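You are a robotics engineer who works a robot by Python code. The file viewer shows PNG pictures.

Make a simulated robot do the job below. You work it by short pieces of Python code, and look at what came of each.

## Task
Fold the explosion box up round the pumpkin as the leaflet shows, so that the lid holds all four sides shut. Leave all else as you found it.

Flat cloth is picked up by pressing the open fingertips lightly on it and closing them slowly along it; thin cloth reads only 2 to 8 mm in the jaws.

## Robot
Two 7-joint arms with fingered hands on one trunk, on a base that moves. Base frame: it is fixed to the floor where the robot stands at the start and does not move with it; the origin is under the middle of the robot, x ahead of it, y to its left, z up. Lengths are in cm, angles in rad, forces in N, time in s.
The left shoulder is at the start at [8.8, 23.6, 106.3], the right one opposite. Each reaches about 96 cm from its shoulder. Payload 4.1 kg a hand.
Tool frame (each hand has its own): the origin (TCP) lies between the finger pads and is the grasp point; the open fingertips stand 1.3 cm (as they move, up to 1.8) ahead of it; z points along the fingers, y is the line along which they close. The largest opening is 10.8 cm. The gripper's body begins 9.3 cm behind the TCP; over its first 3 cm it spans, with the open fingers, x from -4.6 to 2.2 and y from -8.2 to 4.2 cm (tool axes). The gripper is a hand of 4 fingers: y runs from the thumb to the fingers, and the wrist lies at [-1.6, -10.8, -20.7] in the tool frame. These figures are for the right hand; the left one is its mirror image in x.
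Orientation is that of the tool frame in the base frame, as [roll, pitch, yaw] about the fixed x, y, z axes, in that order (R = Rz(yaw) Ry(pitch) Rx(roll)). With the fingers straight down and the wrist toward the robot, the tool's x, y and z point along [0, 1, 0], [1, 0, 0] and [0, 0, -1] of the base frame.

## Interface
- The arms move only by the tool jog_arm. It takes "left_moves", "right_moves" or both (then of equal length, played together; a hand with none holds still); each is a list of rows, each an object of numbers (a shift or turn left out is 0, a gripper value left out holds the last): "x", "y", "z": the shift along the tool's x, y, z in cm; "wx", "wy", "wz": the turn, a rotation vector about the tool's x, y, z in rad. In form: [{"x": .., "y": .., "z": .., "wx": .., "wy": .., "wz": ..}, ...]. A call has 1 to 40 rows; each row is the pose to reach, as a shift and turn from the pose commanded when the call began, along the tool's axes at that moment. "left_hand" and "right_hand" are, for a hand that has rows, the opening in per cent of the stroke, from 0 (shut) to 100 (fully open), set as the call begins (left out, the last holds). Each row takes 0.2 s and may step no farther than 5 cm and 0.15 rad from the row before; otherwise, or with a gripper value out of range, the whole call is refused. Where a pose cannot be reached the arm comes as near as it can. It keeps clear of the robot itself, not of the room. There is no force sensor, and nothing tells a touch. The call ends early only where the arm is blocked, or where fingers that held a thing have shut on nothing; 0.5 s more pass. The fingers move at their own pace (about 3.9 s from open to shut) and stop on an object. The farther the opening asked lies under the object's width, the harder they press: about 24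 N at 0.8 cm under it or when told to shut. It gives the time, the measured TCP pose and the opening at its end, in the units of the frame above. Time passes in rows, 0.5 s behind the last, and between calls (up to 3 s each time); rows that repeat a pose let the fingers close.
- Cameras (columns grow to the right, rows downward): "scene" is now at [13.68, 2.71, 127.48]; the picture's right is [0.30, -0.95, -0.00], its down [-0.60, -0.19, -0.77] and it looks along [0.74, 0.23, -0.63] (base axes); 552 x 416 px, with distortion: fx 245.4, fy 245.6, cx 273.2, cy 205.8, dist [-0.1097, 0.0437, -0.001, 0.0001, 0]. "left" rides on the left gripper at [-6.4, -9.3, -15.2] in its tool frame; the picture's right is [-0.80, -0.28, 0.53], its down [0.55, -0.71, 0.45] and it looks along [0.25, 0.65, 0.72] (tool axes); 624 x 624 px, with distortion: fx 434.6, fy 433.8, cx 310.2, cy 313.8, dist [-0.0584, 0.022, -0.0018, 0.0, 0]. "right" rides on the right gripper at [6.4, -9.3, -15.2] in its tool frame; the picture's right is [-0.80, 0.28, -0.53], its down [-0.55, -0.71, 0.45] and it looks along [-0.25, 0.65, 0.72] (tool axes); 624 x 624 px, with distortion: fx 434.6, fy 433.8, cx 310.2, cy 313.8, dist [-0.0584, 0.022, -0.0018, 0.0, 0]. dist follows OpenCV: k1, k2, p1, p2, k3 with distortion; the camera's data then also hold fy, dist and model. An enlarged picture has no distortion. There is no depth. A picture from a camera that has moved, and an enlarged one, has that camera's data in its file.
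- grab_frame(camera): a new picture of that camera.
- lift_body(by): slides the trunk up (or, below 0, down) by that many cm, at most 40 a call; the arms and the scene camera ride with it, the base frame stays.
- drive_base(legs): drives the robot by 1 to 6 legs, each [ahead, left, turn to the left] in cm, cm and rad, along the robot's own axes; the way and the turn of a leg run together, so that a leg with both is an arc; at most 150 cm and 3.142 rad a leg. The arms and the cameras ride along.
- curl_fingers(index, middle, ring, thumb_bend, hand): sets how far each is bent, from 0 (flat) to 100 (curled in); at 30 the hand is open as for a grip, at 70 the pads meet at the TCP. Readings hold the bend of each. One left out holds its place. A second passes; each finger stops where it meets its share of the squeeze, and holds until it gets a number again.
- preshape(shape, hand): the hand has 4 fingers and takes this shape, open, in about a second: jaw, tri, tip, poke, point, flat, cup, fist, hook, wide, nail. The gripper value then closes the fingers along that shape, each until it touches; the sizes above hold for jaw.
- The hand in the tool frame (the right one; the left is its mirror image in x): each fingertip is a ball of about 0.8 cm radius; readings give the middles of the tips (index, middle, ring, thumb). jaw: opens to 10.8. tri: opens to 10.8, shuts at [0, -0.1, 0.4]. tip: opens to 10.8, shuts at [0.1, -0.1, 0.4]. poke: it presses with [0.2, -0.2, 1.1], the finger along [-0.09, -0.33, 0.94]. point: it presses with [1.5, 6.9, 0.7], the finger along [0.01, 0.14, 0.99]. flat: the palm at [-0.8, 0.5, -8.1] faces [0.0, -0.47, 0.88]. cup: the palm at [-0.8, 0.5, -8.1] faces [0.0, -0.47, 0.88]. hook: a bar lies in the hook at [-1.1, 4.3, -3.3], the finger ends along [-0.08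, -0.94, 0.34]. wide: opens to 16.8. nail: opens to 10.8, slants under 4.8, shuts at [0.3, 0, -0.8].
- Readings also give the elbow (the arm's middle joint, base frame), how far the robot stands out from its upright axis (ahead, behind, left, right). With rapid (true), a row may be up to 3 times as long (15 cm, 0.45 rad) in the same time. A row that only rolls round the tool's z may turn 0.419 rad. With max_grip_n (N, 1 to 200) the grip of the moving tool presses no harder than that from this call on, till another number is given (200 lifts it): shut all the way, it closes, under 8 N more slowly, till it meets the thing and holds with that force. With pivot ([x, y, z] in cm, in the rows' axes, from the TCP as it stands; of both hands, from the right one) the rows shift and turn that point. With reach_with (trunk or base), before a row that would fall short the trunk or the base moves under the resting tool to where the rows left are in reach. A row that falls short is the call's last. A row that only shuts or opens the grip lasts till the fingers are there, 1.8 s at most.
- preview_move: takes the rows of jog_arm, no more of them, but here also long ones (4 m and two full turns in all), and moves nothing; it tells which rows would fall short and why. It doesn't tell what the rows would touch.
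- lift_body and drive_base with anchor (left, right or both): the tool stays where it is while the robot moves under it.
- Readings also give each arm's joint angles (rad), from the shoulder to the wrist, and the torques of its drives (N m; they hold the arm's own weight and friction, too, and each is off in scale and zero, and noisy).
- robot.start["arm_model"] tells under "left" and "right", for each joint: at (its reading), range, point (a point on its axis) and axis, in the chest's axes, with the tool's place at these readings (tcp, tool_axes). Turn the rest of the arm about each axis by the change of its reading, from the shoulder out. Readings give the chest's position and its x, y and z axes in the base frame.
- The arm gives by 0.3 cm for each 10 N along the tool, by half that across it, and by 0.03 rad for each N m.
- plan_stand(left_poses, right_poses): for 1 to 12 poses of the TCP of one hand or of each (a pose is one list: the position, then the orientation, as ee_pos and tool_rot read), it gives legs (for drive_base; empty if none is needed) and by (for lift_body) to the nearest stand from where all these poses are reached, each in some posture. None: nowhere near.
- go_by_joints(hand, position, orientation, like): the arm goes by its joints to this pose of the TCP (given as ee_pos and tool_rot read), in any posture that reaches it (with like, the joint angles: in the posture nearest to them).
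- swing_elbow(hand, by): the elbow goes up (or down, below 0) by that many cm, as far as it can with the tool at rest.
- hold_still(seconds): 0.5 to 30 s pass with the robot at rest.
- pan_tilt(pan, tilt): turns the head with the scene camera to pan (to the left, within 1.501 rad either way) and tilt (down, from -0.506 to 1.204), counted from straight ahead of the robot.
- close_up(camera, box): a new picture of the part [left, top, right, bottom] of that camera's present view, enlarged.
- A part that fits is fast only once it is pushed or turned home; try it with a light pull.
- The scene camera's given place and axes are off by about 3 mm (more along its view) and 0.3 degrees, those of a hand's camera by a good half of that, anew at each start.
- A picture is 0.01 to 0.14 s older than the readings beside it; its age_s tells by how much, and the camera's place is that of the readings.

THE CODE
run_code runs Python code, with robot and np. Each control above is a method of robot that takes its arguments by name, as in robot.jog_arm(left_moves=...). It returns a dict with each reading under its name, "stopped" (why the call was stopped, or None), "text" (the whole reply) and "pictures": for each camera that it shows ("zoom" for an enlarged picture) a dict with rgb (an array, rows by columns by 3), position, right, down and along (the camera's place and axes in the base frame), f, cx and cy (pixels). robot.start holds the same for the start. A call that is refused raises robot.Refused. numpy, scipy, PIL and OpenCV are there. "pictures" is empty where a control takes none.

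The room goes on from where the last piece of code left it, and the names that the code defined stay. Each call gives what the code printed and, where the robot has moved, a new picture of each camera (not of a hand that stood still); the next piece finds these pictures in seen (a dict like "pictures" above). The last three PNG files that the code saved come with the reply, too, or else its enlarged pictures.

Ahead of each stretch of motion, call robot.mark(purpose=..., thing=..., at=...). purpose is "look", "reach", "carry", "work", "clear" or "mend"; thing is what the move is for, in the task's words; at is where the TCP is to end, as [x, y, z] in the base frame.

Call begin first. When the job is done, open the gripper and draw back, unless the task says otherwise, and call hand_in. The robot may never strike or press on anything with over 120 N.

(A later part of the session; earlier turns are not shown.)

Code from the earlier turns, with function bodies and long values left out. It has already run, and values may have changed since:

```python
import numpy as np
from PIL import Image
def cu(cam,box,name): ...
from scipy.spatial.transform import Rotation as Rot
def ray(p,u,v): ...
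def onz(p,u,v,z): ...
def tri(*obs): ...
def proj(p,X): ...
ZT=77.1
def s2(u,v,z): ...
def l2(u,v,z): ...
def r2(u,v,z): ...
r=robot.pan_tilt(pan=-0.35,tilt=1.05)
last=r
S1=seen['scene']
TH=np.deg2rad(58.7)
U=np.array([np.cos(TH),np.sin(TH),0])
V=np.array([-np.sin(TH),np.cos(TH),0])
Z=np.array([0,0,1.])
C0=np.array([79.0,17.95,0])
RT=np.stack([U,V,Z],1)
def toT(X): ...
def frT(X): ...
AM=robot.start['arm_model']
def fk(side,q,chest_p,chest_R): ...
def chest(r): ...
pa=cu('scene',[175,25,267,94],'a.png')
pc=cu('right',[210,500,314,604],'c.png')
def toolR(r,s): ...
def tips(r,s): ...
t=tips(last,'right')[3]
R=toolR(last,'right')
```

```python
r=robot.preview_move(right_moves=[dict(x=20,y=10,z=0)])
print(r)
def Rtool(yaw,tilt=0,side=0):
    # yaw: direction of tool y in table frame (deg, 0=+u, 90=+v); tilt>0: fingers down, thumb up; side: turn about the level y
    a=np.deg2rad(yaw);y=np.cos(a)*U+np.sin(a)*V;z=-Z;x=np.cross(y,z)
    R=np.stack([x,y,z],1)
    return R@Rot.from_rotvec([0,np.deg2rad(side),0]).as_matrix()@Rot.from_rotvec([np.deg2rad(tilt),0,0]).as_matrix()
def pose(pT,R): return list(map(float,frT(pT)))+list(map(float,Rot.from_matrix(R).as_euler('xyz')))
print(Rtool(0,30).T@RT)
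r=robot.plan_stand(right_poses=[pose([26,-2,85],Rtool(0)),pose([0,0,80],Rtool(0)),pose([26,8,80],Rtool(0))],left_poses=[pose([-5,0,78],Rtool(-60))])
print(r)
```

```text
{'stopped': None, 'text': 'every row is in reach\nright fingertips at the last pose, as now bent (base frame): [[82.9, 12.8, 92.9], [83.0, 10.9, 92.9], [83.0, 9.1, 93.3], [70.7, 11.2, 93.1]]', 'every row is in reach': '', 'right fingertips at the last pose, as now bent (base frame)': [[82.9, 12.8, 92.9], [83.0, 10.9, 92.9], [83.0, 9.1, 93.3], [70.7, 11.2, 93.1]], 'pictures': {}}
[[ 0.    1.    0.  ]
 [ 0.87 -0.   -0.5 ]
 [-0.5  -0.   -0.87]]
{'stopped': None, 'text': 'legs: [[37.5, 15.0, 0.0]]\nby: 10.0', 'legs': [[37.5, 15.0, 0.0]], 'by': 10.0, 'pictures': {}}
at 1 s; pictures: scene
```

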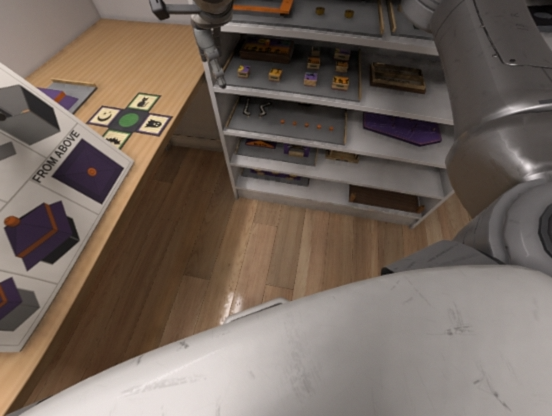

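```python
def swivel(side,pts):
    s=pts[1];e=pts[3];w=pts[5]
    n=(w-s)/np.linalg.norm(w-s);up=Z-n*(Z@n);up/=np.linalg.norm(up)
    out=np.cross(up,n)*(1 if side=='left' else -1)
    d=e-s
    return np.arctan2(d@up,d@out)
def ik(side,p,R,ch,q0,sw=None,it=60):
    q=np.array(q0,float);rg=np.array(AM[side]['range'])
    for k in range(it):
        t,Rt,pts,ax=fk(side,q,*ch)
        e=np.r_[(p-t),30*Rot.from_matrix(R@Rt.T).as_rotvec()]
        J=np.vstack([np.cross(ax,t-pts).T,30*ax.T])
        if sw is not None:
            s0=swivel(side,pts);g=np.zeros(7)
            for i in range(4):
                qq=q.copy();qq[i]+=1e-4;g[i]=(swivel(side,fk(side,qq,*ch)[2])-s0)/1e-4
            J=np.vstack([J,10*g]);e=np.r_[e,10*(sw-s0)]
        if np.linalg.norm(e)<0.02:break
        dq=J.T@np.linalg.solve(J@J.T+0.5*np.eye(len(e)),e)
        dq*=min(1,0.4/np.abs(dq).max())
        q=np.clip(q+dq,rg[:,0]+0.03,rg[:,1]-0.03)
    return q,np.linalg.norm(e[:6]),pts
def stance(u,v,psi,z):
    return frT([u,v,z]),Rot.from_euler('z',TH+np.deg2rad(psi)).as_matrix()
def margin(side,q):
    rg=np.array(AM[side]['range']);return np.minimum(q-rg[:,0],rg[:,1]-q).min()
IDX=np.array([-1,6.2,0.4]);THB=np.array([-0.7,-6.1,0.2])
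def at(pT,R,off): return frT(pT)-R@off,R
tg={'right':{'lid':(frT([26,-2,85]),Rtool(-10)),'pump':(frT([26,8,80]),Rtool(10)),'box':(frT([0,0,80]),Rtool(-10)),'top':(frT([0,0,93]),Rtool(-10)),
 'F':at([13,0,78],Rtool(0,30),IDX),'Rt':at([0,-13,78],Rtool(-90,30),IDX),'Lf':at([0,13,78],Rtool(90,30),IDX),'Nth':at([-13,0,78],Rtool(0,-20),np.array([0,-2,0]))},
 'left':{'holdN':(frT([-7,0,78]),Rtool(-60)),'holdL':(frT([0,7,78]),Rtool(-45)),'Nth':at([-13,0,78],Rtool(0,-20),np.array([0,-2,0])),'Rt':at([0,-13,78],Rtool(-90,30),IDX*[-1,1,1])}}
for st in [(-47,32,-25,120),(-48,25,-20,120),(-45,38,-25,122)]:
    ch=stance(*st);print(st)
    for s in tg:
        for n,(p,R) in tg[s].items():
            for sw in (10,50):
                q,e,pts=ik(s,p,R,ch,AM[s]['at'],np.deg2rad(sw))
                print('  ',s,n,sw,round(e,1),'m',round(margin(s,q),2),'elb',toT(pts[3]).round(0),'wr',toT(pts[5]).round(0),q)
```

```text
7 -1.43  0.74 -1.86  0.75 -2.61]
   right lid 50 0.0 m 0.22 elb [-13.  -6. 123.] wr [ 15.  -2. 106.] [ 1.67  0.29 -2.34  0.77 -0.9   0.37 -2.71]
   right pump 10 3.2 m 0.03 elb [-14.  -5. 112.] wr [ 16.   5. 101.] [ 1.36  0.21 -1.58  0.61 -1.5   0.57 -2.97]
   right pump 50 18.8 m 0.03 elb [-12.  -2. 119.] wr [ 16.   4. 101.] [ 1.61  0.13 -2.5   0.77 -0.1   0.22 -2.97]
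   right box 10 0.0 m 0.37 elb [-29. -25. 113.] wr [-11.   0. 101.] [ 1.15  0.84 -1.42  1.89 -2.49  1.06 -1.85]
   right box 50 0.0 m 0.32 elb [-19. -17. 128.] wr [-11.   0. 101.] [ 1.69  0.64 -2.12  1.89 -2.54  0.78 -1.19]
   right top 10 0.0 m 0.51 elb [-30. -26. 122.] wr [-11.   0. 114.] [ 1.35  0.95 -1.34  2.01 -2.22  1.17 -1.91]
   right top 50 0.0 m 0.44 elb [-24. -17. 139.] wr [-11.   0. 114.] [ 1.97  0.78 -2.12  2.   -2.22  0.71 -1.39]
   right F 10 0.0 m 0.27 elb [-19. -16. 116.] wr [  9.  -1. 105.] [ 1.35  0.53 -1.52  1.1  -1.61  1.14 -2.73]
   right F 50 0.0 m 0.09 elb [-15. -10. 127.] wr [  9.  -1. 105.] [ 1.72  0.41 -2.33  1.15 -0.8   0.67 -2.92]
   right Rt 10 0.0 m 0.7 elb [-28. -24. 116.] wr [ -1.  -9. 105.] [ 1.23  0.84 -1.44  1.44 -1.77  1.31 -1.12]
   right Rt 50 0.0 m 0.25 elb [-21. -18. 129.] wr [ -1.  -9. 105.] [ 1.72  0.69 -2.32  1.44 -1.17  0.75 -1.18]
   right Lf 10 30.5 m 0.03 elb [-18. -14. 116.] wr [  2.  10. 105.] [ 1.38  0.49 -1.59  1.41 -1.54  1.13 -2.97]
   right Lf 50 40.2 m 0.03 elb [-13.  -6. 129.] wr [  4.  10. 105.] [ 1.81  0.32 -2.31  1.41 -0.75  0.61 -2.97]
   right Nth 10 13.3 m 0.03 elb [-43. -29. 109.] wr [-30.  -0.  97.] [ 0.78  1.08 -1.36  2.38 -2.83  1.05 -1.71]
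   right Nth 50 19.4 m 0.03 elb [-26. -23. 121.] wr [-32.   1.  99.] [ 1.45  0.82 -2.16  2.45 -2.83  1.35 -1.03]
   left holdN 10 0.0 m 0.38 elb [  5.  36. 112.] wr [-11.  10.  99.] [ 1.32  0.37 -1.57  1.7  -2.48  1.02 -1.85]
   left holdN 50 0.0 m 0.41 elb [  0.  25. 126.] wr [-11.  10.  99.] [ 1.77  0.17 -2.05  1.69 -2.45  0.72 -1.24]
   left holdL 10 0.0 m 0.33 elb [  7.  43. 112.] wr [-7. 16. 99.] [ 1.25  0.55 -1.53  1.8  -2.53  1.13 -1.71]
   left holdL 50 0.0 m 0.39 elb [  4.  31. 126.] wr [-7. 16. 99.] [ 1.73  0.34 -2.09  1.78 -2.48  0.83 -1.11]
   left Nth 10 0.0 m 0.04 elb [ -6.  21. 110.] wr [-28.   2.  94.] [ 1.38 -0.13 -1.68  1.46 -2.54  1.96 -0.81]
   left Nth 50 0.0 m 0.08 elb [-14.  14. 122.] wr [-28.   2.  94.] [ 1.84 -0.32 -2.08  1.37 -1.93  1.52 -0.49]
   left Rt 10 12.3 m 0.03 elb [ -3.  22. 115.] wr [  1.  -9. 105.] [ 1.48 -0.02 -1.62  0.63 -1.38  1.13 -2.97]
   left Rt 50 18.7 m 0.03 elb [ -6.  19. 121.] wr [  1.  -9. 105.] [ 1.75 -0.1  -2.43  0.72 -0.39  0.84 -2.97]
(-48, 25, -20, 120)
   right lid 10 0.0 m 0.62 elb [-13. -16. 116.] wr [ 15.  -2. 106.] [ 1.38  0.41 -1.41  0.87 -2.02  0.83 -2.38]
   right lid 50 0.0 m 0.32 elb [-11. -11. 124.] wr [ 15.  -2. 106.] [ 1.69  0.31 -2.24  0.86 -1.27  0.45 -2.34]
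   right pump 10 0.0 m 0.19 elb [-12. -10. 112.] wr [ 16.   5. 101.] [ 1.35  0.23 -1.51  0.7  -1.75  0.62 -2.81]
   right pump 50 2.9 m 0.03 elb [-10.  -6. 120.] wr [ 16.   5. 101.] [ 1.63  0.14 -2.42  0.78 -0.61  0.24 -2.97]
   right box 10 0.0 m 0.32 elb [-23. -28. 113.] wr [-11.   0. 101.] [ 1.19  0.77 -1.47  1.96 -2.54  1.2  -1.66]
   right box 50 0.0 m 0.35 elb [-15. -18. 128.] wr [-11.   0. 101.] [ 1.71  0.56 -2.11  1.94 -2.51  0.91 -1.04]
   right top 10 0.0 m 0.44 elb [-23. -30. 122.] wr [-11.   0. 114.] [ 1.38  0.88 -1.35  2.07 -2.27  1.3  -1.72]
   right top 50 0.0 m 0.46 elb [-19. -19. 140.] wr [-11.   0. 114.] [ 1.99  0.71 -2.09  2.05 -2.22  0.84 -1.22]
   right F 10 0.0 m 0.45 elb [-16. -20. 116.] wr [  9.  -1. 105.] [ 1.35  0.53 -1.52  1.18 -1.66  1.15 -2.55]
   right F 50 0.0 m 0.25 elb [-12. -13. 127.] wr [  9.  -1. 105.] [ 1.74  0.41 -2.31  1.22 -0.89  0.65 -2.71]
   right Rt 10 0.0 m 0.68 elb [-24. -30. 116.] wr [ -1.  -9. 105.] [ 1.23  0.84 -1.46  1.55 -1.79  1.33 -0.92]
   right Rt 50 0.0 m 0.26 elb [-17. -22. 130.] wr [ -1.  -9. 105.] [ 1.75  0.68 -2.31  1.55 -1.25  0.74 -0.95]
   right Lf 10 25.4 m 0.03 elb [-14. -17. 116.] wr [  2.  10. 105.] [ 1.39  0.45 -1.59  1.45 -1.57  1.12 -2.97]
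   right Lf 50 34.3 m 0.03 elb [-11.  -8. 129.] wr [  3.  10. 105.] [ 1.83  0.29 -2.29  1.45 -0.8   0.57 -2.97]
   right Nth 10 16.4 m 0.03 elb [-32. -33. 108.] wr [-31.  -1.  98.] [ 0.93  0.94 -1.56  2.47 -2.83  1.38 -1.53]
   right Nth 50 15.7 m 0.03 elb [-16. -22. 119.] wr [-31.  -1.  98.] [ 1.47  0.6  -2.2   2.45 -2.83  1.61 -0.88]
   left holdN 10 0.0 m 0.34 elb [  5.  36. 112.] wr [-11.  10.  99.] [ 1.29  0.44 -1.58  1.83 -2.52  1.01 -1.88]
   left holdN 50 0.0 m 0.29 elb [  1.  24. 127.] wr [-11.  10.  99.] [ 1.76  0.23 -2.06  1.83 -2.57  0.75 -1.21]
   left holdL 10 0.0 m 0.31 elb [  5.  44. 112.] wr [-7. 16. 99.] [ 1.22  0.63 -1.53  1.89 -2.56  1.09 -1.78]
   left holdL 50 0.0 m 0.28 elb [  4.  31. 127.] wr [-7. 16. 99.] [ 1.71  0.41 -2.1   1.89 -2.58  0.83 -1.12]
   left Nth 10 1.0 m 0.03 elb [ -5.  19. 110.] wr [-28.   2.  94.] [ 1.37 -0.07 -1.72  1.66 -2.56  1.98 -0.76]
   left Nth 50 0.0 m 0.11 elb [-13.  10. 123.] wr [-28.   2.  94.] [ 1.86 -0.3  -2.08  1.57 -2.    1.54 -0.38]
   left Rt 10 9.9 m 0.03 elb [ -1.  23. 115.] wr [  1.  -9. 105.] [ 1.47  0.09 -1.6   0.89 -1.48  1.12 -2.97]
   left Rt 50 17.2 m 0.03 elb [ -4.  17. 124.] wr [  1.  -9. 105.] [ 1.8  -0.01 -2.32  0.95 -0.56  0.74 -2.97]
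(-45, 38, -25, 122)
   right lid 10 0.0 m 0.29 elb [-16.  -8. 116.] wr [ 15.  -2. 106.] [ 1.32  0.47 -1.44  0.76 -1.81  0.69 -2.71]
   right lid 50 0.0 m 0.12 elb [-13.  -4. 124.] wr [ 15.  -2. 106.] [ 1.62  0.38 -2.38  0.81 -0.79  0.3  -2.88]
   right pump 10 6.2 m 0.03 elb [-14.  -4. 113.] wr [ 16.   5. 101.] [ 1.3   0.33 -1.59  0.68 -1.44  0.52 -2.97]
   right pump 50 29.7 m 0.03 elb [-11.  -0. 120.] wr [ 17.   3. 101.] [ 1.56  0.25 -2.49  0.85  0.16  0.16 -2.97]
   right box 10 0.0 m 0.37 elb [-33. -21. 114.] wr [-11.   0. 101.] [ 1.03  0.96 -1.35  1.87 -2.49  0.95 -1.99]
   right box 50 0.0 m 0.23 elb [-21. -15. 129.] wr [-11.   0. 101.] [ 1.61  0.78 -2.12  1.88 -2.63  0.71 -1.26]
   right top 10 0.0 m 0.51 elb [-33. -23. 122.] wr [-11.   0. 114.] [ 1.23  1.09 -1.3   2.   -2.23  1.06 -2.04]
   right top 50 0.0 m 0.39 elb [-25. -15. 140.] wr [-11.   0. 114.] [ 1.91  0.91 -2.18  2.   -2.31  0.64 -1.45]
   right F 10 0.0 m 0.18 elb [-20. -13. 116.] wr [  9.  -1. 105.] [ 1.28  0.63 -1.5   1.11 -1.63  1.11 -2.82]
   right F 50 1.4 m 0.03 elb [-15.  -7. 127.] wr [  9.  -1. 105.] [ 1.66  0.51 -2.35  1.16 -0.81  0.63 -2.97]
   right Rt 10 0.0 m 0.73 elb [-29. -20. 117.] wr [ -1.  -9. 105.] [ 1.14  0.92 -1.39  1.39 -1.79  1.27 -1.26]
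   right Rt 50 0.0 m 0.24 elb [-22. -15. 130.] wr [ -1.  -9. 105.] [ 1.65  0.79 -2.33  1.4  -1.18  0.72 -1.31]
   right Lf 10 33.2 m 0.03 elb [-19. -12. 117.] wr [  3.  10. 105.] [ 1.31  0.6  -1.57  1.45 -1.57  1.11 -2.97]
   right Lf 50 42.6 m 0.03 elb [-13.  -4. 130.] wr [  4.  10. 105.] [ 1.75  0.43 -2.34  1.44 -0.79  0.58 -2.97]
   right Nth 10 11.3 m 0.03 elb [-50. -23. 109.] wr [-29.  -0.  97.] [ 0.49  1.2  -1.09  2.28 -2.83  0.77 -1.88]
   right Nth 50 23.2 m 0.03 elb [-32. -22. 123.] wr [-32.   3. 100.] [ 1.33  1.05 -2.11  2.43 -2.83  1.16 -1.13]
   left holdN 10 0.0 m 0.4 elb [  4.  36. 113.] wr [-11.  10.  99.] [ 1.34  0.19 -1.59  1.49 -2.46  0.97 -1.86]
   left holdN 50 0.0 m 0.42 elb [ -1.  27. 126.] wr [-11.  10.  99.] [ 1.76  0.01 -2.06  1.45 -2.32  0.66 -1.33]
   left holdL 10 0.0 m 0.34 elb [  7.  43. 113.] wr [-7. 16. 99.] [ 1.28  0.37 -1.57  1.62 -2.52  1.11 -1.68]
   left holdL 50 0.0 m 0.48 elb [  3.  32. 126.] wr [-7. 16. 99.] [ 1.72  0.18 -2.09  1.59 -2.37  0.79 -1.15]
   left Nth 10 0.0 m 0.11 elb [ -9.  24. 111.] wr [-28.   2.  94.] [ 1.36 -0.29 -1.67  1.17 -2.57  1.87 -0.9 ]
   left Nth 50 6.1 m 0.03 elb [-13.  20. 122.] wr [-24.   1.  96.] [ 1.8  -0.37 -2.1   1.08 -1.88  1.48 -0.64]
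   left Rt 10 76.4 m 0.03 elb [ -6.  24. 122.] wr [ 14.  -5. 121.] [ 1.74 -0.17 -2.54  0.36  1.53  1.98 -2.97]
   left Rt 50 67.8 m 0.03 elb [ -4.  25. 121.] wr [ 16.  -3. 119.] [ 1.72 -0.17 -2.54  0.32  1.47  1.98 -2.97]
at 1 s; pictures: none, as the robot has not moved
```

```python
def rep(r,sides=('left','right')):
    global last
    last=r
    print('t',r['t'],'stopped',r['stopped'])
    for s in sides:
        R=RT.T@toolR(r,s)
        print(s,'tcpT',toT(r[s+'_ee_pos']),'y',R[:,1],'z',R[:,2],'w',r[s+'_width'],'elbT',toT(r[s+'_elbow']).round(1),'q',r[s+'_joint angles'])
robot.mark(purpose='reach',thing='pumpkin',at=[83.5,34.0,118.0])
r=robot.lift_body(by=25);rep(r)
r=robot.swing_elbow(hand='right',by=14);rep(r)
print(r['stands out'],r['chest position'])
```

```text
t 5.0 stopped None
left tcpT [ -5.6   30.57 124.81] y [ 0.52 -0.85 -0.  ] z [-0.  0. -1.] w 10.77 elbT [  6.6  67.6 134.6] q [0.976, 1.438, -0.379, 2.155, -1.759, 1.604, -2.241]
right tcpT [-28.32  -3.24 118.11] y [ 0.52 -0.85 -0.  ] z [-0.  0. -1.] w 10.81 elbT [-68.5   0.5 137.9] q [1.541, 0.864, -1.161, 1.644, -2.005, 1.408, -2.019]
t 6.5 stopped None
left tcpT [ -5.75  30.7  124.94] y [ 0.52 -0.85 -0.  ] z [-0.  0. -1.] w 10.77 elbT [  6.4  67.3 134.6] q [0.976, 1.438, -0.379, 2.157, -1.759, 1.606, -2.239]
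right tcpT [-28.32  -3.2  118.16] y [ 0.52 -0.85 -0.  ] z [-0.  0. -1.] w 10.81 elbT [-66.2   5.3 152. ] q [2.023, 0.862, -1.89, 1.625, -1.676, 0.939, -1.878]
[75.2, 28.9, 66.3, 43.9] [0.53, 0.16, 130.38]
at 7 s; pictures: scene, right, left
```

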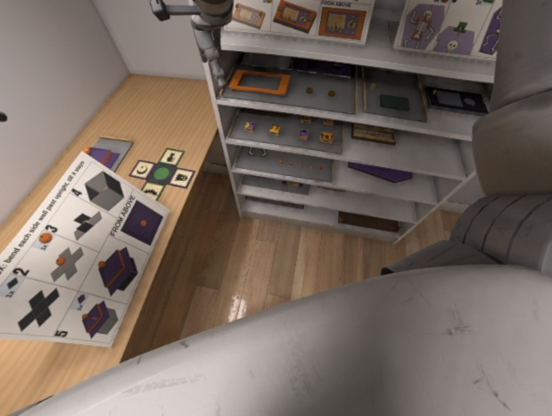

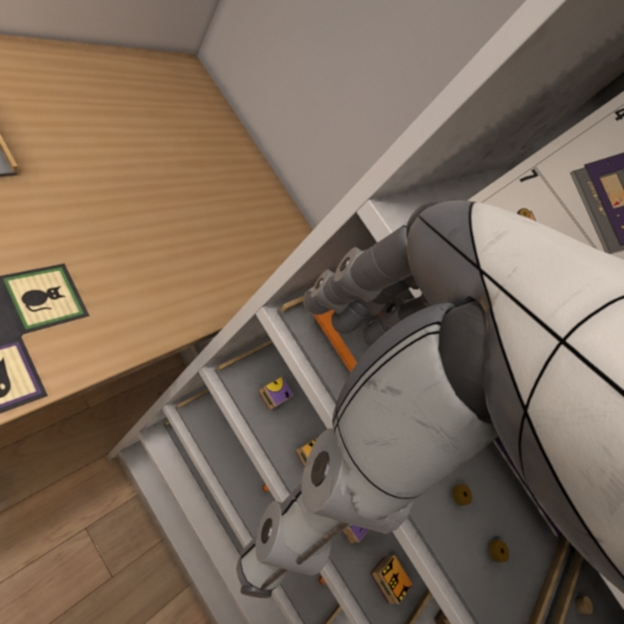

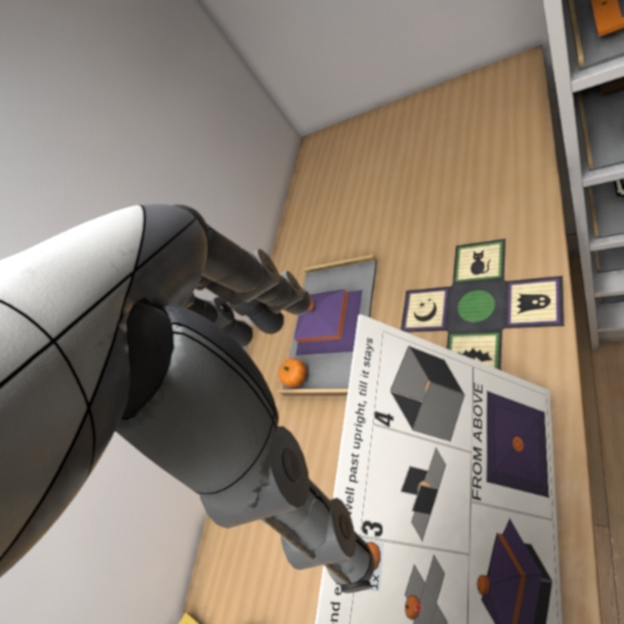

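```python
L2=seen['left'];S2=seen['scene']
print('pumpkin',toT(onz(L2,293,373,ZT+2.5)))
print('tray',[toT(onz(L2,*q,ZT+1)) for q in [(376,258),(305,271),(280,392),(345,392)]])
pL2a=cu('left',[255,250,415,410],'a.png')
pL2b=cu('left',[350,330,570,550],'b.png')
Image.fromarray(pL2b['rgb']).rotate(-90).save('b.png')
pL2c=cu('left',[395,220,575,400],'c.png')
print(cu('scene',[30,140,170,250],'d.png')['f'])
import os;os.remove('d.png')
```

```text
pumpkin [31.54 11.58 79.6 ]
tray [array([ 18.39, -12.08,  78.1 ]), array([ 35.01, -12.13,  78.1 ]), array([34.86, 14.72, 78.1 ]), array([20.91, 14.73, 78.1 ])]
867.9
at 7 s; pictures: a.png, b.png, c.png
```

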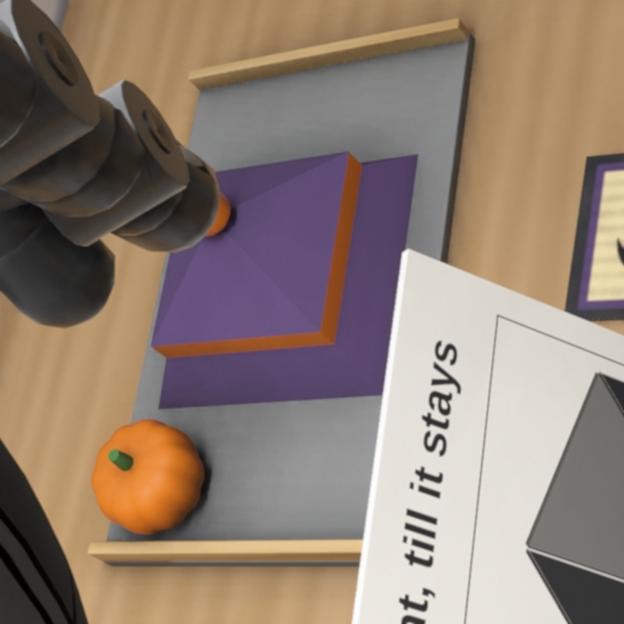

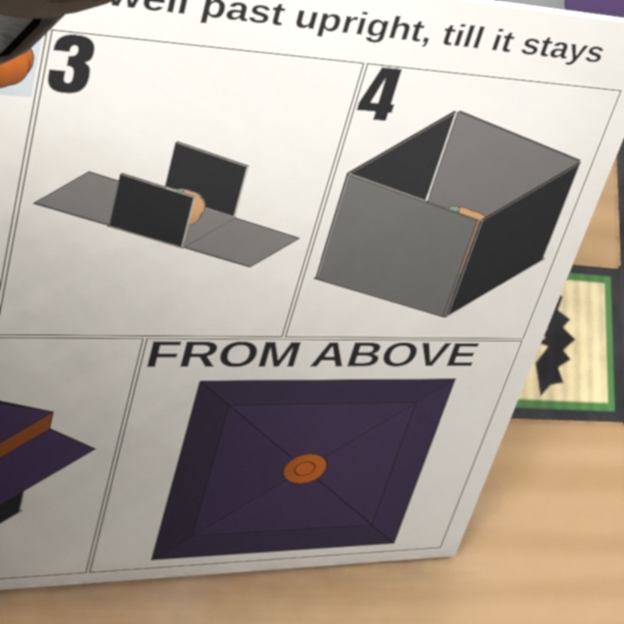

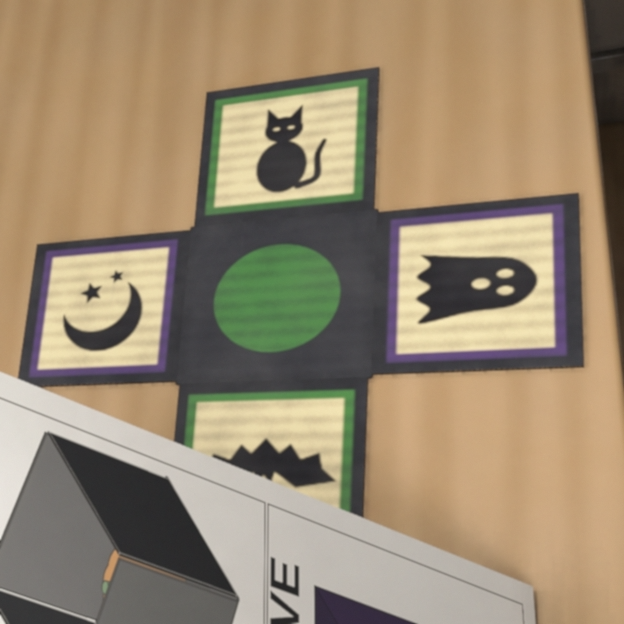

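```python
LA=np.array([-10.3,77.1]);LB=np.array([5.1,104.0])
def d_leaf(P):
    P=np.atleast_2d(P);uz=P[:,[0,2]];d=LB-LA
    t=np.clip((uz-LA)@d/(d@d),0,1);dd=np.linalg.norm(uz-(LA+t[:,None]*d),axis=1)
    dv=np.maximum(0,np.maximum(14.6-P[:,1],P[:,1]-57.6))
    return np.hypot(dd,dv)
def d_shelf(P):
    P=np.atleast_2d(P);du=P[:,0]+15.8;dv=P[:,1]+23.6
    return np.where((du<0)&(dv<0),np.maximum(du,dv),np.hypot(np.maximum(du,0),np.maximum(dv,0)))
def spheres(side,q,ch):
    t,R,pts,_=fk(side,q,*ch);m=np.array([1 if side=='right' else -1,1,1])
    out=[]
    for a in np.linspace(0,1,8): out.append(np.r_[pts[1]*(1-a)+pts[3]*a,7.0])
    for a in np.linspace(0,1,9): out.append(np.r_[pts[3]*(1-a)+pts[5]*a,7.5-2.5*min(1,a*2)])
    for o,rr in (([-1.6,-7.6,-16.3],4.5),([-1.3,-4,-12],4),([-1.3,1,-9.5],3.8),([6.4,-9.8,-16],2.8)):
        out.append(np.r_[t+R@(np.array(o)*m),rr])
    out=np.array(out);out[:,:3]=toT(out[:,:3]);return out
def clear(side,q,ch):
    s=spheres(side,q,ch);return round(float((d_leaf(s[:,:3])-s[:,3]).min()),1),round(float((d_shelf(s[:,:3])-s[:,3]).min()),1)
qr=last['right_joint angles']
for st in [(-38,33,-10,128),(-38,36,0,128),(-40,30,-10,125),(-36,33,-20,128)]:
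    ch=stance(*st);print(st)
    for n,(p,R) in {'p0':(frT([31,11.5,80.3]),Rtool(0)),'p20':(frT([31,11.5,80.3]),Rtool(20)),'p10t':(frT([31,11.5,80.3]),Rtool(15,-10)),'lid':(frT([26.5,0,85]),Rtool(0)),'box':(frT([0,0,80]),Rtool(0)),'top':(frT([0,0,93]),Rtool(0)),'F':tg['right']['F'],'Rt':tg['right']['Rt']}.items():
        for sw in (20,45):
            q,e,pts=ik('right',p,R,ch,qr,np.deg2rad(sw))
            print('  R',n,sw,round(e,1),'m',round(margin('right',q),2),clear('right',q,ch),q)
    for n,(p,R) in list(tg['left'].items())[:3]:
            q,e,pts=ik('left',p,R,ch,AM['left']['at'],np.deg2rad(20))
            print('  L',n,round(e,1),'m',round(margin('left',q),2),clear('left',q,ch),q)
```

```text
(-38, 33, -10, 128)
  R p0 20 0.0 m 0.61 (8.7, 13.4) [ 1.23  0.57 -1.6   1.14 -2.25  0.66 -2.07]
  R p0 45 0.0 m 0.52 (8.8, 17.6) [ 1.45  0.48 -2.04  1.12 -2.11  0.46 -1.79]
  R p20 20 0.0 m 0.2 (11.3, 12.2) [ 1.21  0.61 -1.67  1.04 -1.76  0.4  -2.8 ]
  R p20 45 0.0 m 0.13 (11.4, 16.3) [ 1.44  0.52 -2.22  1.04 -1.23  0.1  -2.87]
  R p10t 20 0.0 m 0.4 (9.8, 10.1) [ 1.16  0.65 -1.56  1.23 -2.46  0.43 -2.14]
  R p10t 45 0.0 m 0.15 (9.5, 15.0) [ 1.4   0.57 -1.97  1.27 -2.72  0.37 -1.5 ]
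  R lid 20 0.0 m 0.67 (11.7, 2.6) [ 1.18  0.9  -1.53  1.39 -2.2   0.64 -2.2 ]
  R lid 45 0.0 m 0.53 (11.7, 8.5) [ 1.49  0.81 -2.03  1.38 -2.18  0.42 -1.84]
  R box 20 0.6 m 0.03 (9.4, -11.2) [ 0.68  1.22 -1.33  2.18 -2.83  0.95 -1.77]
  R box 45 6.5 m 0.03 (9.5, -4.3) [ 1.2   1.11 -1.98  2.21 -2.83  0.97 -1.26]
  R top 20 0.0 m 0.12 (12.3, -12.9) [ 0.9   1.41 -1.27  2.39 -2.53  1.03 -1.83]
  R top 45 0.0 m 0.1 (12.4, -7.1) [ 1.57  1.28 -2.08  2.42 -2.74  0.93 -1.34]
  R F 20 0.0 m 0.63 (5.4, -1.2) [ 1.13  0.99 -1.61  1.6  -1.83  0.94 -2.37]
  R F 45 0.0 m 0.38 (5.4, 6.2) [ 1.48  0.88 -2.18  1.58 -1.58  0.58 -2.3 ]
  R Rt 20 0.0 m 0.71 (19.0, -11.5) [ 0.84  1.27 -1.38  1.8  -1.96  1.12 -0.91]
  R Rt 45 0.0 m 0.45 (19.0, -5.1) [ 1.36  1.18 -2.12  1.79 -1.81  0.76 -0.75]
  L holdN 0.0 m 0.26 (4.3, 21.8) [ 1.42 -0.15 -1.83  1.42 -2.53  0.88 -1.65]
  L holdL 0.0 m 0.27 (-1.0, 30.5) [ 1.39  0.04 -1.83  1.56 -2.59  1.02 -1.47]
  L Nth 19.1 m 0.03 (3.1, 20.0) [ 1.41 -0.37 -1.96  1.12 -2.39  1.77 -0.71]
(-38, 36, 0, 128)
  R p0 20 0.0 m 0.51 (9.1, 14.1) [ 1.09  0.87 -1.5   1.34 -2.35  0.69 -2.  ]
  R p0 45 0.0 m 0.54 (9.5, 19.3) [ 1.38  0.79 -2.    1.33 -2.32  0.51 -1.62]
  R p20 20 0.0 m 0.31 (11.7, 12.8) [ 1.07  0.9  -1.53  1.23 -1.92  0.42 -2.69]
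  R p20 45 0.0 m 0.51 (11.9, 18.0) [ 1.36  0.83 -2.06  1.22 -1.86  0.17 -2.38]
  R p10t 20 0.0 m 0.3 (9.9, 10.4) [ 1.    0.94 -1.43  1.41 -2.56  0.45 -2.08]
  R p10t 45 1.9 m 0.03 (9.5, 16.7) [ 1.32  0.87 -1.93  1.47 -2.83  0.43 -1.37]
  R lid 20 0.0 m 0.63 (11.7, 2.6) [ 0.97  1.18 -1.36  1.51 -2.23  0.63 -2.22]
  R lid 45 0.0 m 0.55 (11.7, 9.6) [ 1.39  1.11 -1.99  1.52 -2.31  0.43 -1.78]
  R box 20 0.0 m 0.04 (9.3, -8.8) [ 0.05  1.35 -0.72  2.2  -2.82  0.85 -1.95]
  R box 45 8.0 m 0.03 (9.4, -7.6) [ 0.79  1.44 -1.63  2.27 -2.83  0.9  -1.4 ]
  R top 20 0.0 m 0.11 (12.3, -10.2) [-0.02  1.59 -0.4   2.4  -2.48  0.93 -1.99]
  R top 45 0.0 m 0.04 (12.3, -7.8) [ 1.34  1.68 -1.95  2.47 -2.77  0.85 -1.49]
  R F 20 0.0 m 0.59 (5.4, -1.7) [ 0.86  1.26 -1.38  1.7  -1.88  0.94 -2.42]
  R F 45 0.0 m 0.44 (5.4, 6.6) [ 1.36  1.18 -2.12  1.68 -1.69  0.58 -2.3 ]
  R Rt 20 0.0 m 0.67 (19.0, -9.2) [ 0.3   1.45 -0.86  1.84 -1.98  1.12 -1.02]
  R Rt 45 0.0 m 0.65 (19.0, -6.5) [ 1.1   1.49 -1.91  1.84 -1.86  0.77 -0.84]
  L holdN 0.0 m 0.03 (6.1, 21.8) [ 1.45 -0.37 -1.83  1.15 -2.38  0.74 -1.87]
  L holdL 0.0 m 0.21 (-1.0, 30.5) [ 1.43 -0.19 -1.82  1.31 -2.48  0.89 -1.64]
  L Nth 31.3 m 0.03 (-3.2, 30.1) [ 1.45 -0.37 -1.95  1.06 -2.42  1.74 -0.78]
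(-40, 30, -10, 125)
  R p0 20 0.0 m 0.69 (8.7, 12.2) [ 1.29  0.52 -1.61  1.1  -2.17  0.69 -2.1 ]
  R p0 45 0.0 m 0.51 (8.6, 15.9) [ 1.51  0.44 -2.06  1.07 -1.96  0.47 -1.88]
  R p20 20 0.0 m 0.22 (11.4, 10.9) [ 1.28  0.56 -1.68  1.01 -1.72  0.44 -2.79]
  R p20 45 0.0 m 0.09 (11.3, 14.5) [ 1.5   0.47 -2.24  1.02 -1.13  0.14 -2.91]
  R p10t 20 0.0 m 0.49 (9.9, 8.9) [ 1.23  0.61 -1.58  1.2  -2.37  0.46 -2.16]
  R p10t 45 0.0 m 0.32 (9.5, 13.4) [ 1.47  0.52 -1.98  1.22 -2.54  0.36 -1.61]
  R lid 20 0.0 m 0.72 (11.7, 1.8) [ 1.26  0.86 -1.55  1.38 -2.14  0.69 -2.19]
  R lid 45 0.0 m 0.51 (11.7, 7.1) [ 1.56  0.76 -2.06  1.36 -2.06  0.44 -1.89]
  R box 20 0.0 m 0.07 (9.3, -12.2) [ 0.88  1.17 -1.45  2.22 -2.79  1.04 -1.68]
  R box 45 3.1 m 0.03 (9.5, -3.0) [ 1.35  1.02 -2.04  2.23 -2.83  1.02 -1.2 ]
  R top 20 0.0 m 0.12 (12.3, -12.9) [ 1.14  1.34 -1.41  2.4  -2.46  1.1  -1.74]
  R top 45 0.0 m 0.1 (12.3, -5.7) [ 1.72  1.18 -2.1   2.41 -2.62  0.96 -1.28]
  R F 20 0.0 m 0.67 (5.4, -1.3) [ 1.23  0.94 -1.65  1.6  -1.78  0.97 -2.33]
  R F 45 0.0 m 0.36 (5.4, 5.0) [ 1.57  0.82 -2.2   1.58 -1.49  0.6  -2.3 ]
  R Rt 20 0.0 m 0.68 (19.0, -11.9) [ 1.    1.23 -1.48  1.84 -1.9   1.15 -0.83]
  R Rt 45 0.0 m 0.39 (19.0, -4.5) [ 1.49  1.12 -2.18  1.82 -1.74  0.78 -0.7 ]
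  L holdN 0.0 m 0.34 (3.6, 21.8) [ 1.45 -0.03 -1.79  1.57 -2.53  0.91 -1.66]
  L holdL 0.0 m 0.28 (-1.0, 30.5) [ 1.41  0.16 -1.79  1.68 -2.58  1.03 -1.5 ]
  L Nth 10.9 m 0.03 (6.1, 16.2) [ 1.47 -0.37 -1.9   1.27 -2.4   1.81 -0.7 ]
(-36, 33, -20, 128)
  R p0 20 0.0 m 0.7 (8.1, 13.8) [ 1.29  0.36 -1.65  1.01 -2.16  0.62 -2.17]
  R p0 45 0.0 m 0.49 (8.2, 17.7) [ 1.49  0.27 -2.08  0.98 -1.93  0.41 -1.95]
  R p20 20 0.2 m 0.03 (10.8, 12.7) [ 1.29  0.39 -1.77  0.91 -1.55  0.37 -2.97]
  R p20 45 21.7 m 0.03 (11.4, 16.1) [ 1.49  0.31 -2.36  1.02 -0.34  0.01 -2.97]
  R p10t 20 0.0 m 0.54 (9.4, 10.3) [ 1.24  0.44 -1.63  1.1  -2.32  0.37 -2.27]
  R p10t 45 0.0 m 0.3 (9.0, 15.0) [ 1.45  0.36 -1.99  1.13 -2.57  0.29 -1.64]
  R lid 20 0.0 m 0.73 (11.7, 2.4) [ 1.28  0.69 -1.6   1.29 -2.13  0.61 -2.27]
  R lid 45 0.0 m 0.51 (11.7, 8.4) [ 1.54  0.6  -2.06  1.27 -2.04  0.38 -1.97]
  R box 20 0.0 m 0.04 (9.3, -10.9) [ 0.92  1.06 -1.53  2.12 -2.82  0.93 -1.76]
  R box 45 5.2 m 0.03 (9.4, -4.9) [ 1.33  0.9  -2.06  2.15 -2.83  0.94 -1.24]
  R top 20 0.0 m 0.18 (12.3, -12.6) [ 1.15  1.22 -1.48  2.33 -2.52  1.02 -1.82]
  R top 45 0.0 m 0.16 (12.3, -7.7) [ 1.65  1.06 -2.07  2.35 -2.7   0.9  -1.33]
  R F 20 0.0 m 0.58 (5.4, -1.6) [ 1.24  0.79 -1.7   1.51 -1.78  0.93 -2.42]
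  R F 45 0.0 m 0.36 (5.4, 5.6) [ 1.54  0.67 -2.2   1.5  -1.48  0.58 -2.39]
  R Rt 20 0.0 m 0.77 (19.0, -11.1) [ 1.06  1.08 -1.56  1.74 -1.93  1.11 -0.92]
  R Rt 45 0.0 m 0.4 (19.0, -5.7) [ 1.46  0.97 -2.16  1.72 -1.74  0.75 -0.79]
  L holdN 0.0 m 0.26 (2.7, 21.8) [ 1.4  -0.03 -1.84  1.57 -2.6   1.01 -1.47]
  L holdL 0.0 m 0.21 (-1.0, 30.5) [ 1.35  0.16 -1.84  1.71 -2.65  1.15 -1.31]
  L Nth 12.7 m 0.03 (6.3, 15.7) [ 1.4  -0.37 -1.97  1.13 -2.32  1.81 -0.62]
at 7 s; pictures: none, as the robot has not moved
```

```python
import time
PT=np.array([-1.5,6.9,0.7])
tB={'right':{'box':(frT([0,0,80]),Rtool(0)),'top':(frT([0,0,95]),Rtool(0)),'F':(frT([12,0,78]),Rtool(0,15)),'N':(frT([-12,0,78]),Rtool(0,-15)),'Rt':(frT([0,-12,78]),Rtool(-90,15))},
    'left':{'hold':at([-2,7,77.2],Rtool(-35),PT),'N':(frT([-12,0,78]),Rtool(0,-15)),'Lf':(frT([1,9,78]),Rtool(90,10)),'Lfend':(frT([0,0,84]),Rtool(90,0))}}
t0=time.time()
for st in [(-58,30,-20,128),(-62,30,-20,124),(-58,36,-25,126),(-62,24,-15,124),(-56,30,-35,128),(-56,28,-10,134)]:
    ch=stance(*st);print(st)
    for s in tB:
        for n,(p,R) in tB[s].items():
            o=[]
            for sw in (15,45):
                q,e,pts=ik(s,p,R,ch,last[s+'_joint angles'],np.deg2rad(sw),it=30)
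                o.append((round(e,1),round(float(margin(s,q)),2),clear(s,q,ch)))
            print('  ',s,n,[(float(a),b,c) for a,b,c in o],round(q[3],2))
print(time.time()-t0)
```

```text
(-58, 30, -20, 128)
   right box [(0.0, 0.47, (9.3, -4.7)), (0.0, 0.44, (9.3, 0.5))] 1.41
   right top [(0.0, 0.7, (12.5, -7.7)), (0.0, 0.51, (12.5, -1.4))] 1.62
   right F [(10.0, 0.03, (8.0, 13.0)), (79.5, 0.03, (26.8, 3.1))] 0.37
   right N [(12.0, 0.03, (14.1, -10.1)), (14.3, 0.03, (16.9, -4.0))] 2.0
   right Rt [(0.0, 0.76, (16.9, -0.7)), (0.0, 0.4, (16.9, 2.7))] 0.89
   left hold [(0.0, 0.2, (-1.7, 33.4)), (0.0, 0.25, (-1.7, 33.4))] 1.66
   left N [(0.0, 0.24, (11.7, 14.4)), (0.0, 0.18, (11.7, 14.4))] 1.16
   left Lf [(0.0, 0.45, (0.9, 24.7)), (0.0, 0.15, (0.9, 24.7))] 0.55
   left Lfend [(22.4, 0.03, (17.3, 15.1)), (43.9, 0.03, (22.6, 10.1))] 0.24
(-62, 30, -20, 124)
   right box [(0.0, 0.63, (9.3, -3.6)), (0.0, 0.52, (9.3, 1.5))] 1.3
   right top [(0.0, 0.73, (12.5, -6.1)), (0.0, 0.49, (12.5, -0.0))] 1.48
   right F [(78.3, 0.03, (19.4, 3.8)), (81.8, 0.03, (28.5, 1.9))] 0.56
   right N [(7.0, 0.03, (13.9, -9.9)), (10.3, 0.03, (15.7, -3.7))] 1.96
   right Rt [(0.0, 0.73, (16.9, 1.5)), (0.0, 0.37, (16.9, 4.6))] 0.76
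   left hold [(0.0, 0.31, (-1.7, 33.4)), (0.0, 0.36, (-1.7, 33.4))] 1.64
   left N [(0.0, 0.26, (11.7, 14.4)), (0.0, 0.28, (11.7, 14.4))] 1.21
   left Lf [(0.0, 0.37, (0.9, 24.7)), (0.0, 0.1, (0.9, 24.7))] 0.45
   left Lfend [(30.2, 0.03, (15.1, 16.5)), (46.8, 0.03, (23.3, 11.0))] 0.23
(-58, 36, -25, 126)
   right box [(0.0, 0.64, (9.3, -0.5)), (0.0, 0.52, (9.3, 3.8))] 1.29
   right top [(0.0, 0.61, (12.5, -3.3)), (0.0, 0.47, (12.6, 2.3))] 1.49
   right F [(81.6, 0.03, (19.8, 4.8)), (80.3, 0.03, (21.0, 3.2))] 0.4
   right N [(7.7, 0.03, (13.4, -6.4)), (14.1, 0.03, (15.6, -2.1))] 1.95
   right Rt [(0.0, 0.7, (16.9, 5.0)), (0.0, 0.37, (16.9, 7.6))] 0.72
   left hold [(0.0, 0.27, (-1.7, 33.4)), (0.0, 0.37, (-1.7, 33.4))] 1.61
   left N [(0.0, 0.29, (11.7, 14.4)), (0.0, 0.18, (11.7, 14.4))] 1.03
   left Lf [(0.0, 0.29, (0.9, 24.7)), (2.7, 0.03, (1.1, 23.9))] 0.4
   left Lfend [(30.0, 0.03, (14.7, 17.4)), (50.1, 0.03, (22.6, 13.5))] 0.24
(-62, 24, -15, 124)
   right box [(0.0, 0.5, (9.3, -7.6)), (0.0, 0.53, (9.3, -1.5))] 1.43
   right top [(0.0, 0.75, (12.5, -10.0)), (0.0, 0.51, (12.6, -3.2))] 1.6
   right F [(5.0, 0.03, (7.3, 10.1)), (70.8, 0.03, (21.7, 5.2))] 0.31
   right N [(8.6, 0.03, (14.5, -12.7)), (8.8, 0.03, (16.1, -5.0))] 2.01
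   right Rt [(0.0, 0.68, (16.9, -4.2)), (0.0, 0.39, (16.9, -0.1))] 0.95
   left hold [(0.0, 0.3, (-1.7, 33.4)), (0.0, 0.29, (-1.7, 33.4))] 1.71
   left N [(0.0, 0.22, (11.7, 14.4)), (0.0, 0.31, (11.7, 14.4))] 1.37
   left Lf [(0.0, 0.44, (0.9, 24.7)), (0.0, 0.25, (0.9, 24.7))] 0.63
   left Lfend [(24.8, 0.03, (16.9, 14.7)), (36.7, 0.03, (22.6, 9.4))] 0.24
(-56, 30, -35, 128)
   right box [(0.0, 0.62, (9.3, -1.6)), (0.0, 0.5, (9.3, 3.0))] 1.19
   right top [(0.0, 0.71, (12.6, -5.0)), (0.0, 0.54, (12.6, 0.8))] 1.43
   right F [(77.8, 0.03, (22.9, 7.8)), (74.7, 0.03, (27.1, 2.3))] 0.33
   right N [(9.6, 0.03, (13.8, -8.1)), (12.6, 0.03, (16.0, -2.4))] 1.86
   right Rt [(0.0, 0.56, (16.9, 4.8)), (0.0, 0.29, (16.9, 7.1))] 0.59
   left hold [(0.0, 0.09, (-1.7, 33.4)), (0.0, 0.13, (-1.7, 33.4))] 1.91
   left N [(0.0, 0.27, (10.2, 14.4)), (0.0, 0.39, (11.7, 14.4))] 1.39
   left Lf [(0.0, 0.5, (0.9, 24.7)), (0.0, 0.31, (0.9, 24.7))] 1.04
   left Lfend [(0.0, 0.23, (9.8, 14.1)), (0.0, 0.18, (9.8, 14.1))] 0.54
(-56, 28, -10, 134)
   right box [(0.0, 0.22, (9.3, -6.7)), (0.0, 0.13, (9.3, -1.4))] 1.55
   right top [(0.0, 0.46, (12.5, -10.3)), (0.0, 0.4, (12.5, -3.8))] 1.82
   right F [(0.0, 0.13, (7.0, 6.0)), (1.8, 0.03, (7.1, 8.5))] 0.67
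   right N [(19.2, 0.03, (15.8, -10.7)), (19.4, 0.03, (19.1, -4.1))] 2.05
   right Rt [(0.0, 0.76, (16.9, -4.1)), (0.0, 0.46, (16.9, -0.2))] 1.05
   left hold [(0.0, 0.14, (-1.7, 33.4)), (0.0, 0.2, (-1.7, 33.4))] 1.46
   left N [(0.0, 0.11, (11.7, 14.4)), (6.2, 0.03, (7.5, 16.4))] 0.93
   left Lf [(15.9, 0.03, (4.1, 24.8)), (27.3, 0.03, (11.8, 19.9))] 0.29
   left Lfend [(29.7, 0.03, (14.1, 19.4)), (55.5, 0.03, (25.5, 14.5))] 0.24
1.3084805011749268
at 7 s; pictures: none, as the robot has not moved
```

```python
def leg_to(u,v,psi):
    x,y,h=last['robot x, y, heading']
    d=frT([u,v,0])[:2]-[x,y];th=TH+np.deg2rad(psi)-h
    a=-(h+th/2);c,s=np.cos(a),np.sin(a)
    l=np.array([[c,-s],[s,c]])@d/np.sinc(th/2/np.pi)
    return [float(l[0]),float(l[1]),float(th)]
lg=leg_to(-44,34,-22);print(lg)
r=robot.drive_base(legs=[lg]);rep(r)
print(r['robot x, y, heading'],toT(r['chest position']))
r=robot.pan_tilt(pan=-0.25,tilt=0.9);rep(r)
```

```text
[25.94648680361562, -10.692040813625374, 0.639535835481919]
t 9.5 stopped None
left tcpT [ 14.    40.34 124.96] y [ 0.92 -0.39 -0.  ] z [-0. -0. -1.] w 10.77 elbT [  2.2  77.3 134.9] q [0.976, 1.44, -0.377, 2.157, -1.758, 1.604, -2.239]
right tcpT [ 15.33  -0.42 118.19] y [ 0.92 -0.38 -0.  ] z [-0. -0. -1.] w 10.81 elbT [-20.3 -16.2 151.8] q [2.023, 0.862, -1.888, 1.627, -1.677, 0.942, -1.874]
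[28.43, -1.59, 0.627] [-42.66  32.64 130.36]
t 10.6 stopped None
left tcpT [ 14.04  40.35 124.93] y [ 0.92 -0.39 -0.  ] z [-0. -0. -1.] w 10.77 elbT [  2.2  77.3 134.9] q [0.976, 1.44, -0.377, 2.155, -1.758, 1.604, -2.239]
right tcpT [ 15.36  -0.42 118.16] y [ 0.92 -0.38 -0.  ] z [-0. -0. -1.] w 10.81 elbT [-20.3 -16.2 151.8] q [2.021, 0.862, -1.888, 1.627, -1.677, 0.942, -1.876]
at 11 s; pictures: scene, right, left
```

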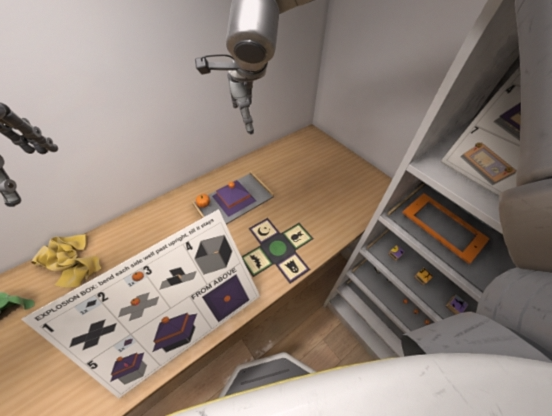

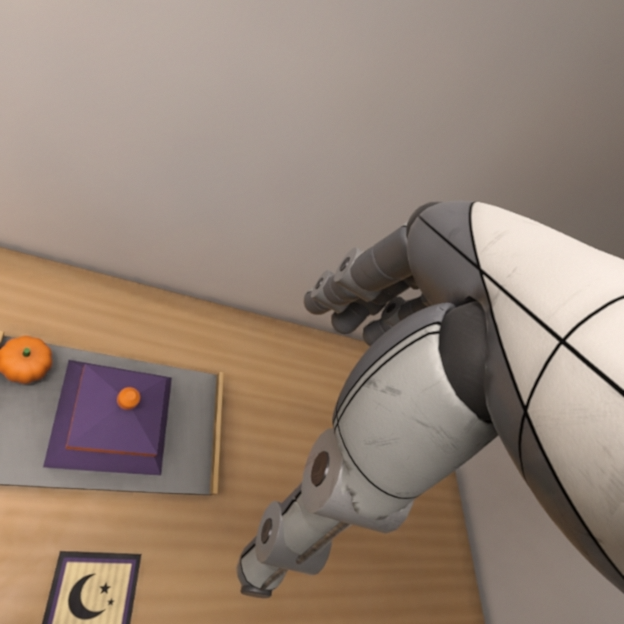

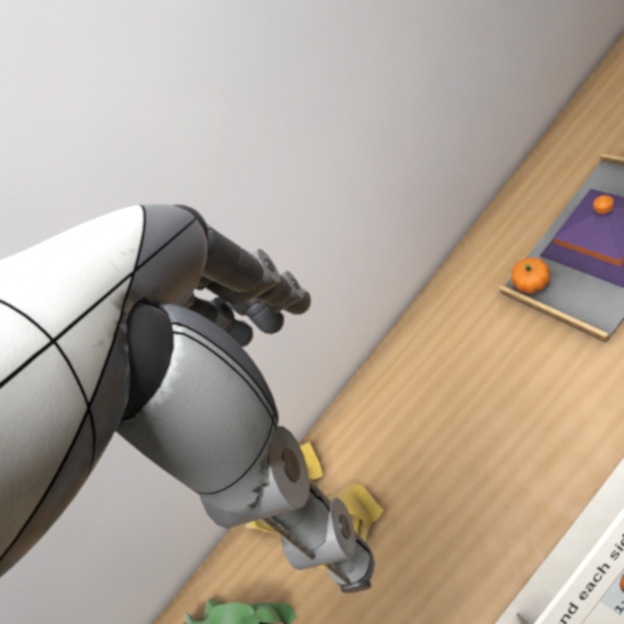

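```python
S3,R3,L3=seen['scene'],seen['right'],seen['left']
sT=cu('scene',[185,160,277,229],'a.png')
rT=cu('right',[0,310,190,500],'b.png')
lT=cu('left',[484,175,624,315],'c.png')
print(last['stands out'])
```

```text
[75.2, 28.9, 66.3, 44.0]
at 11 s; pictures: a.png, b.png, c.png
```

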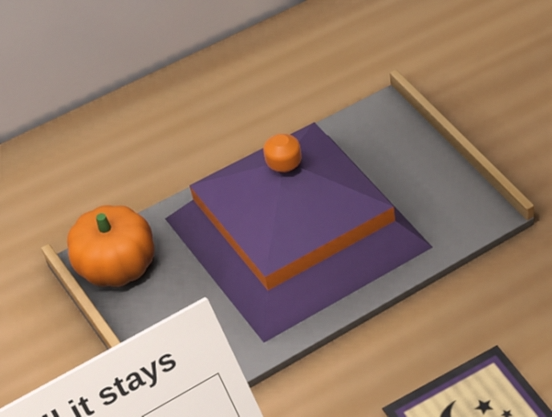

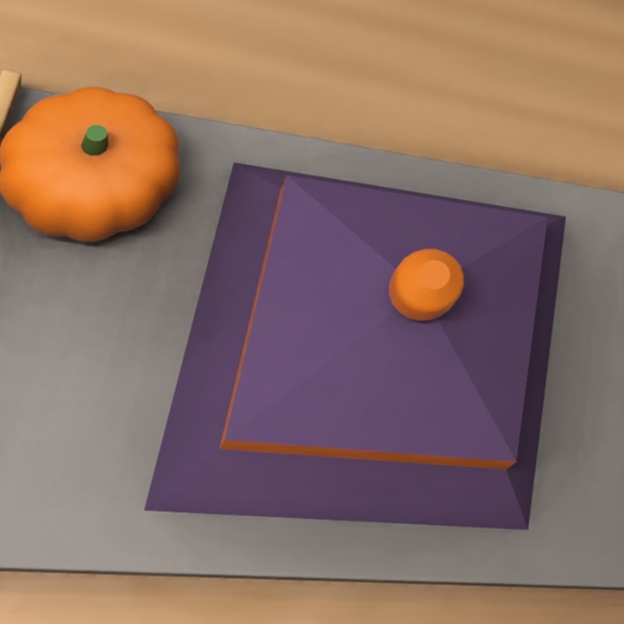

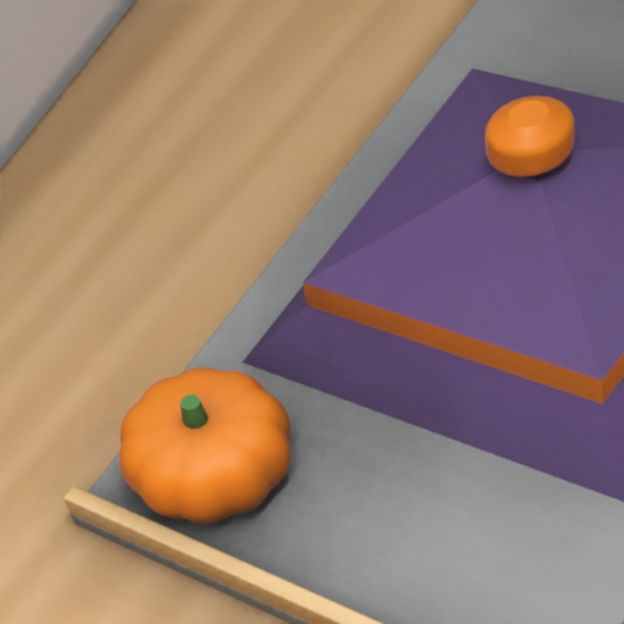

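```python
sB=cu('scene',[230,214,326,286],'a.png')
sN=cu('scene',[0,110,92,179],'b.png')
Image.fromarray(sN['rgb']).resize((1104,832),Image.BICUBIC).save('b.png')
rF=cu('right',[35,514,145,624],'c.png')
```

```text
at 11 s; pictures: a.png, b.png, c.png
```

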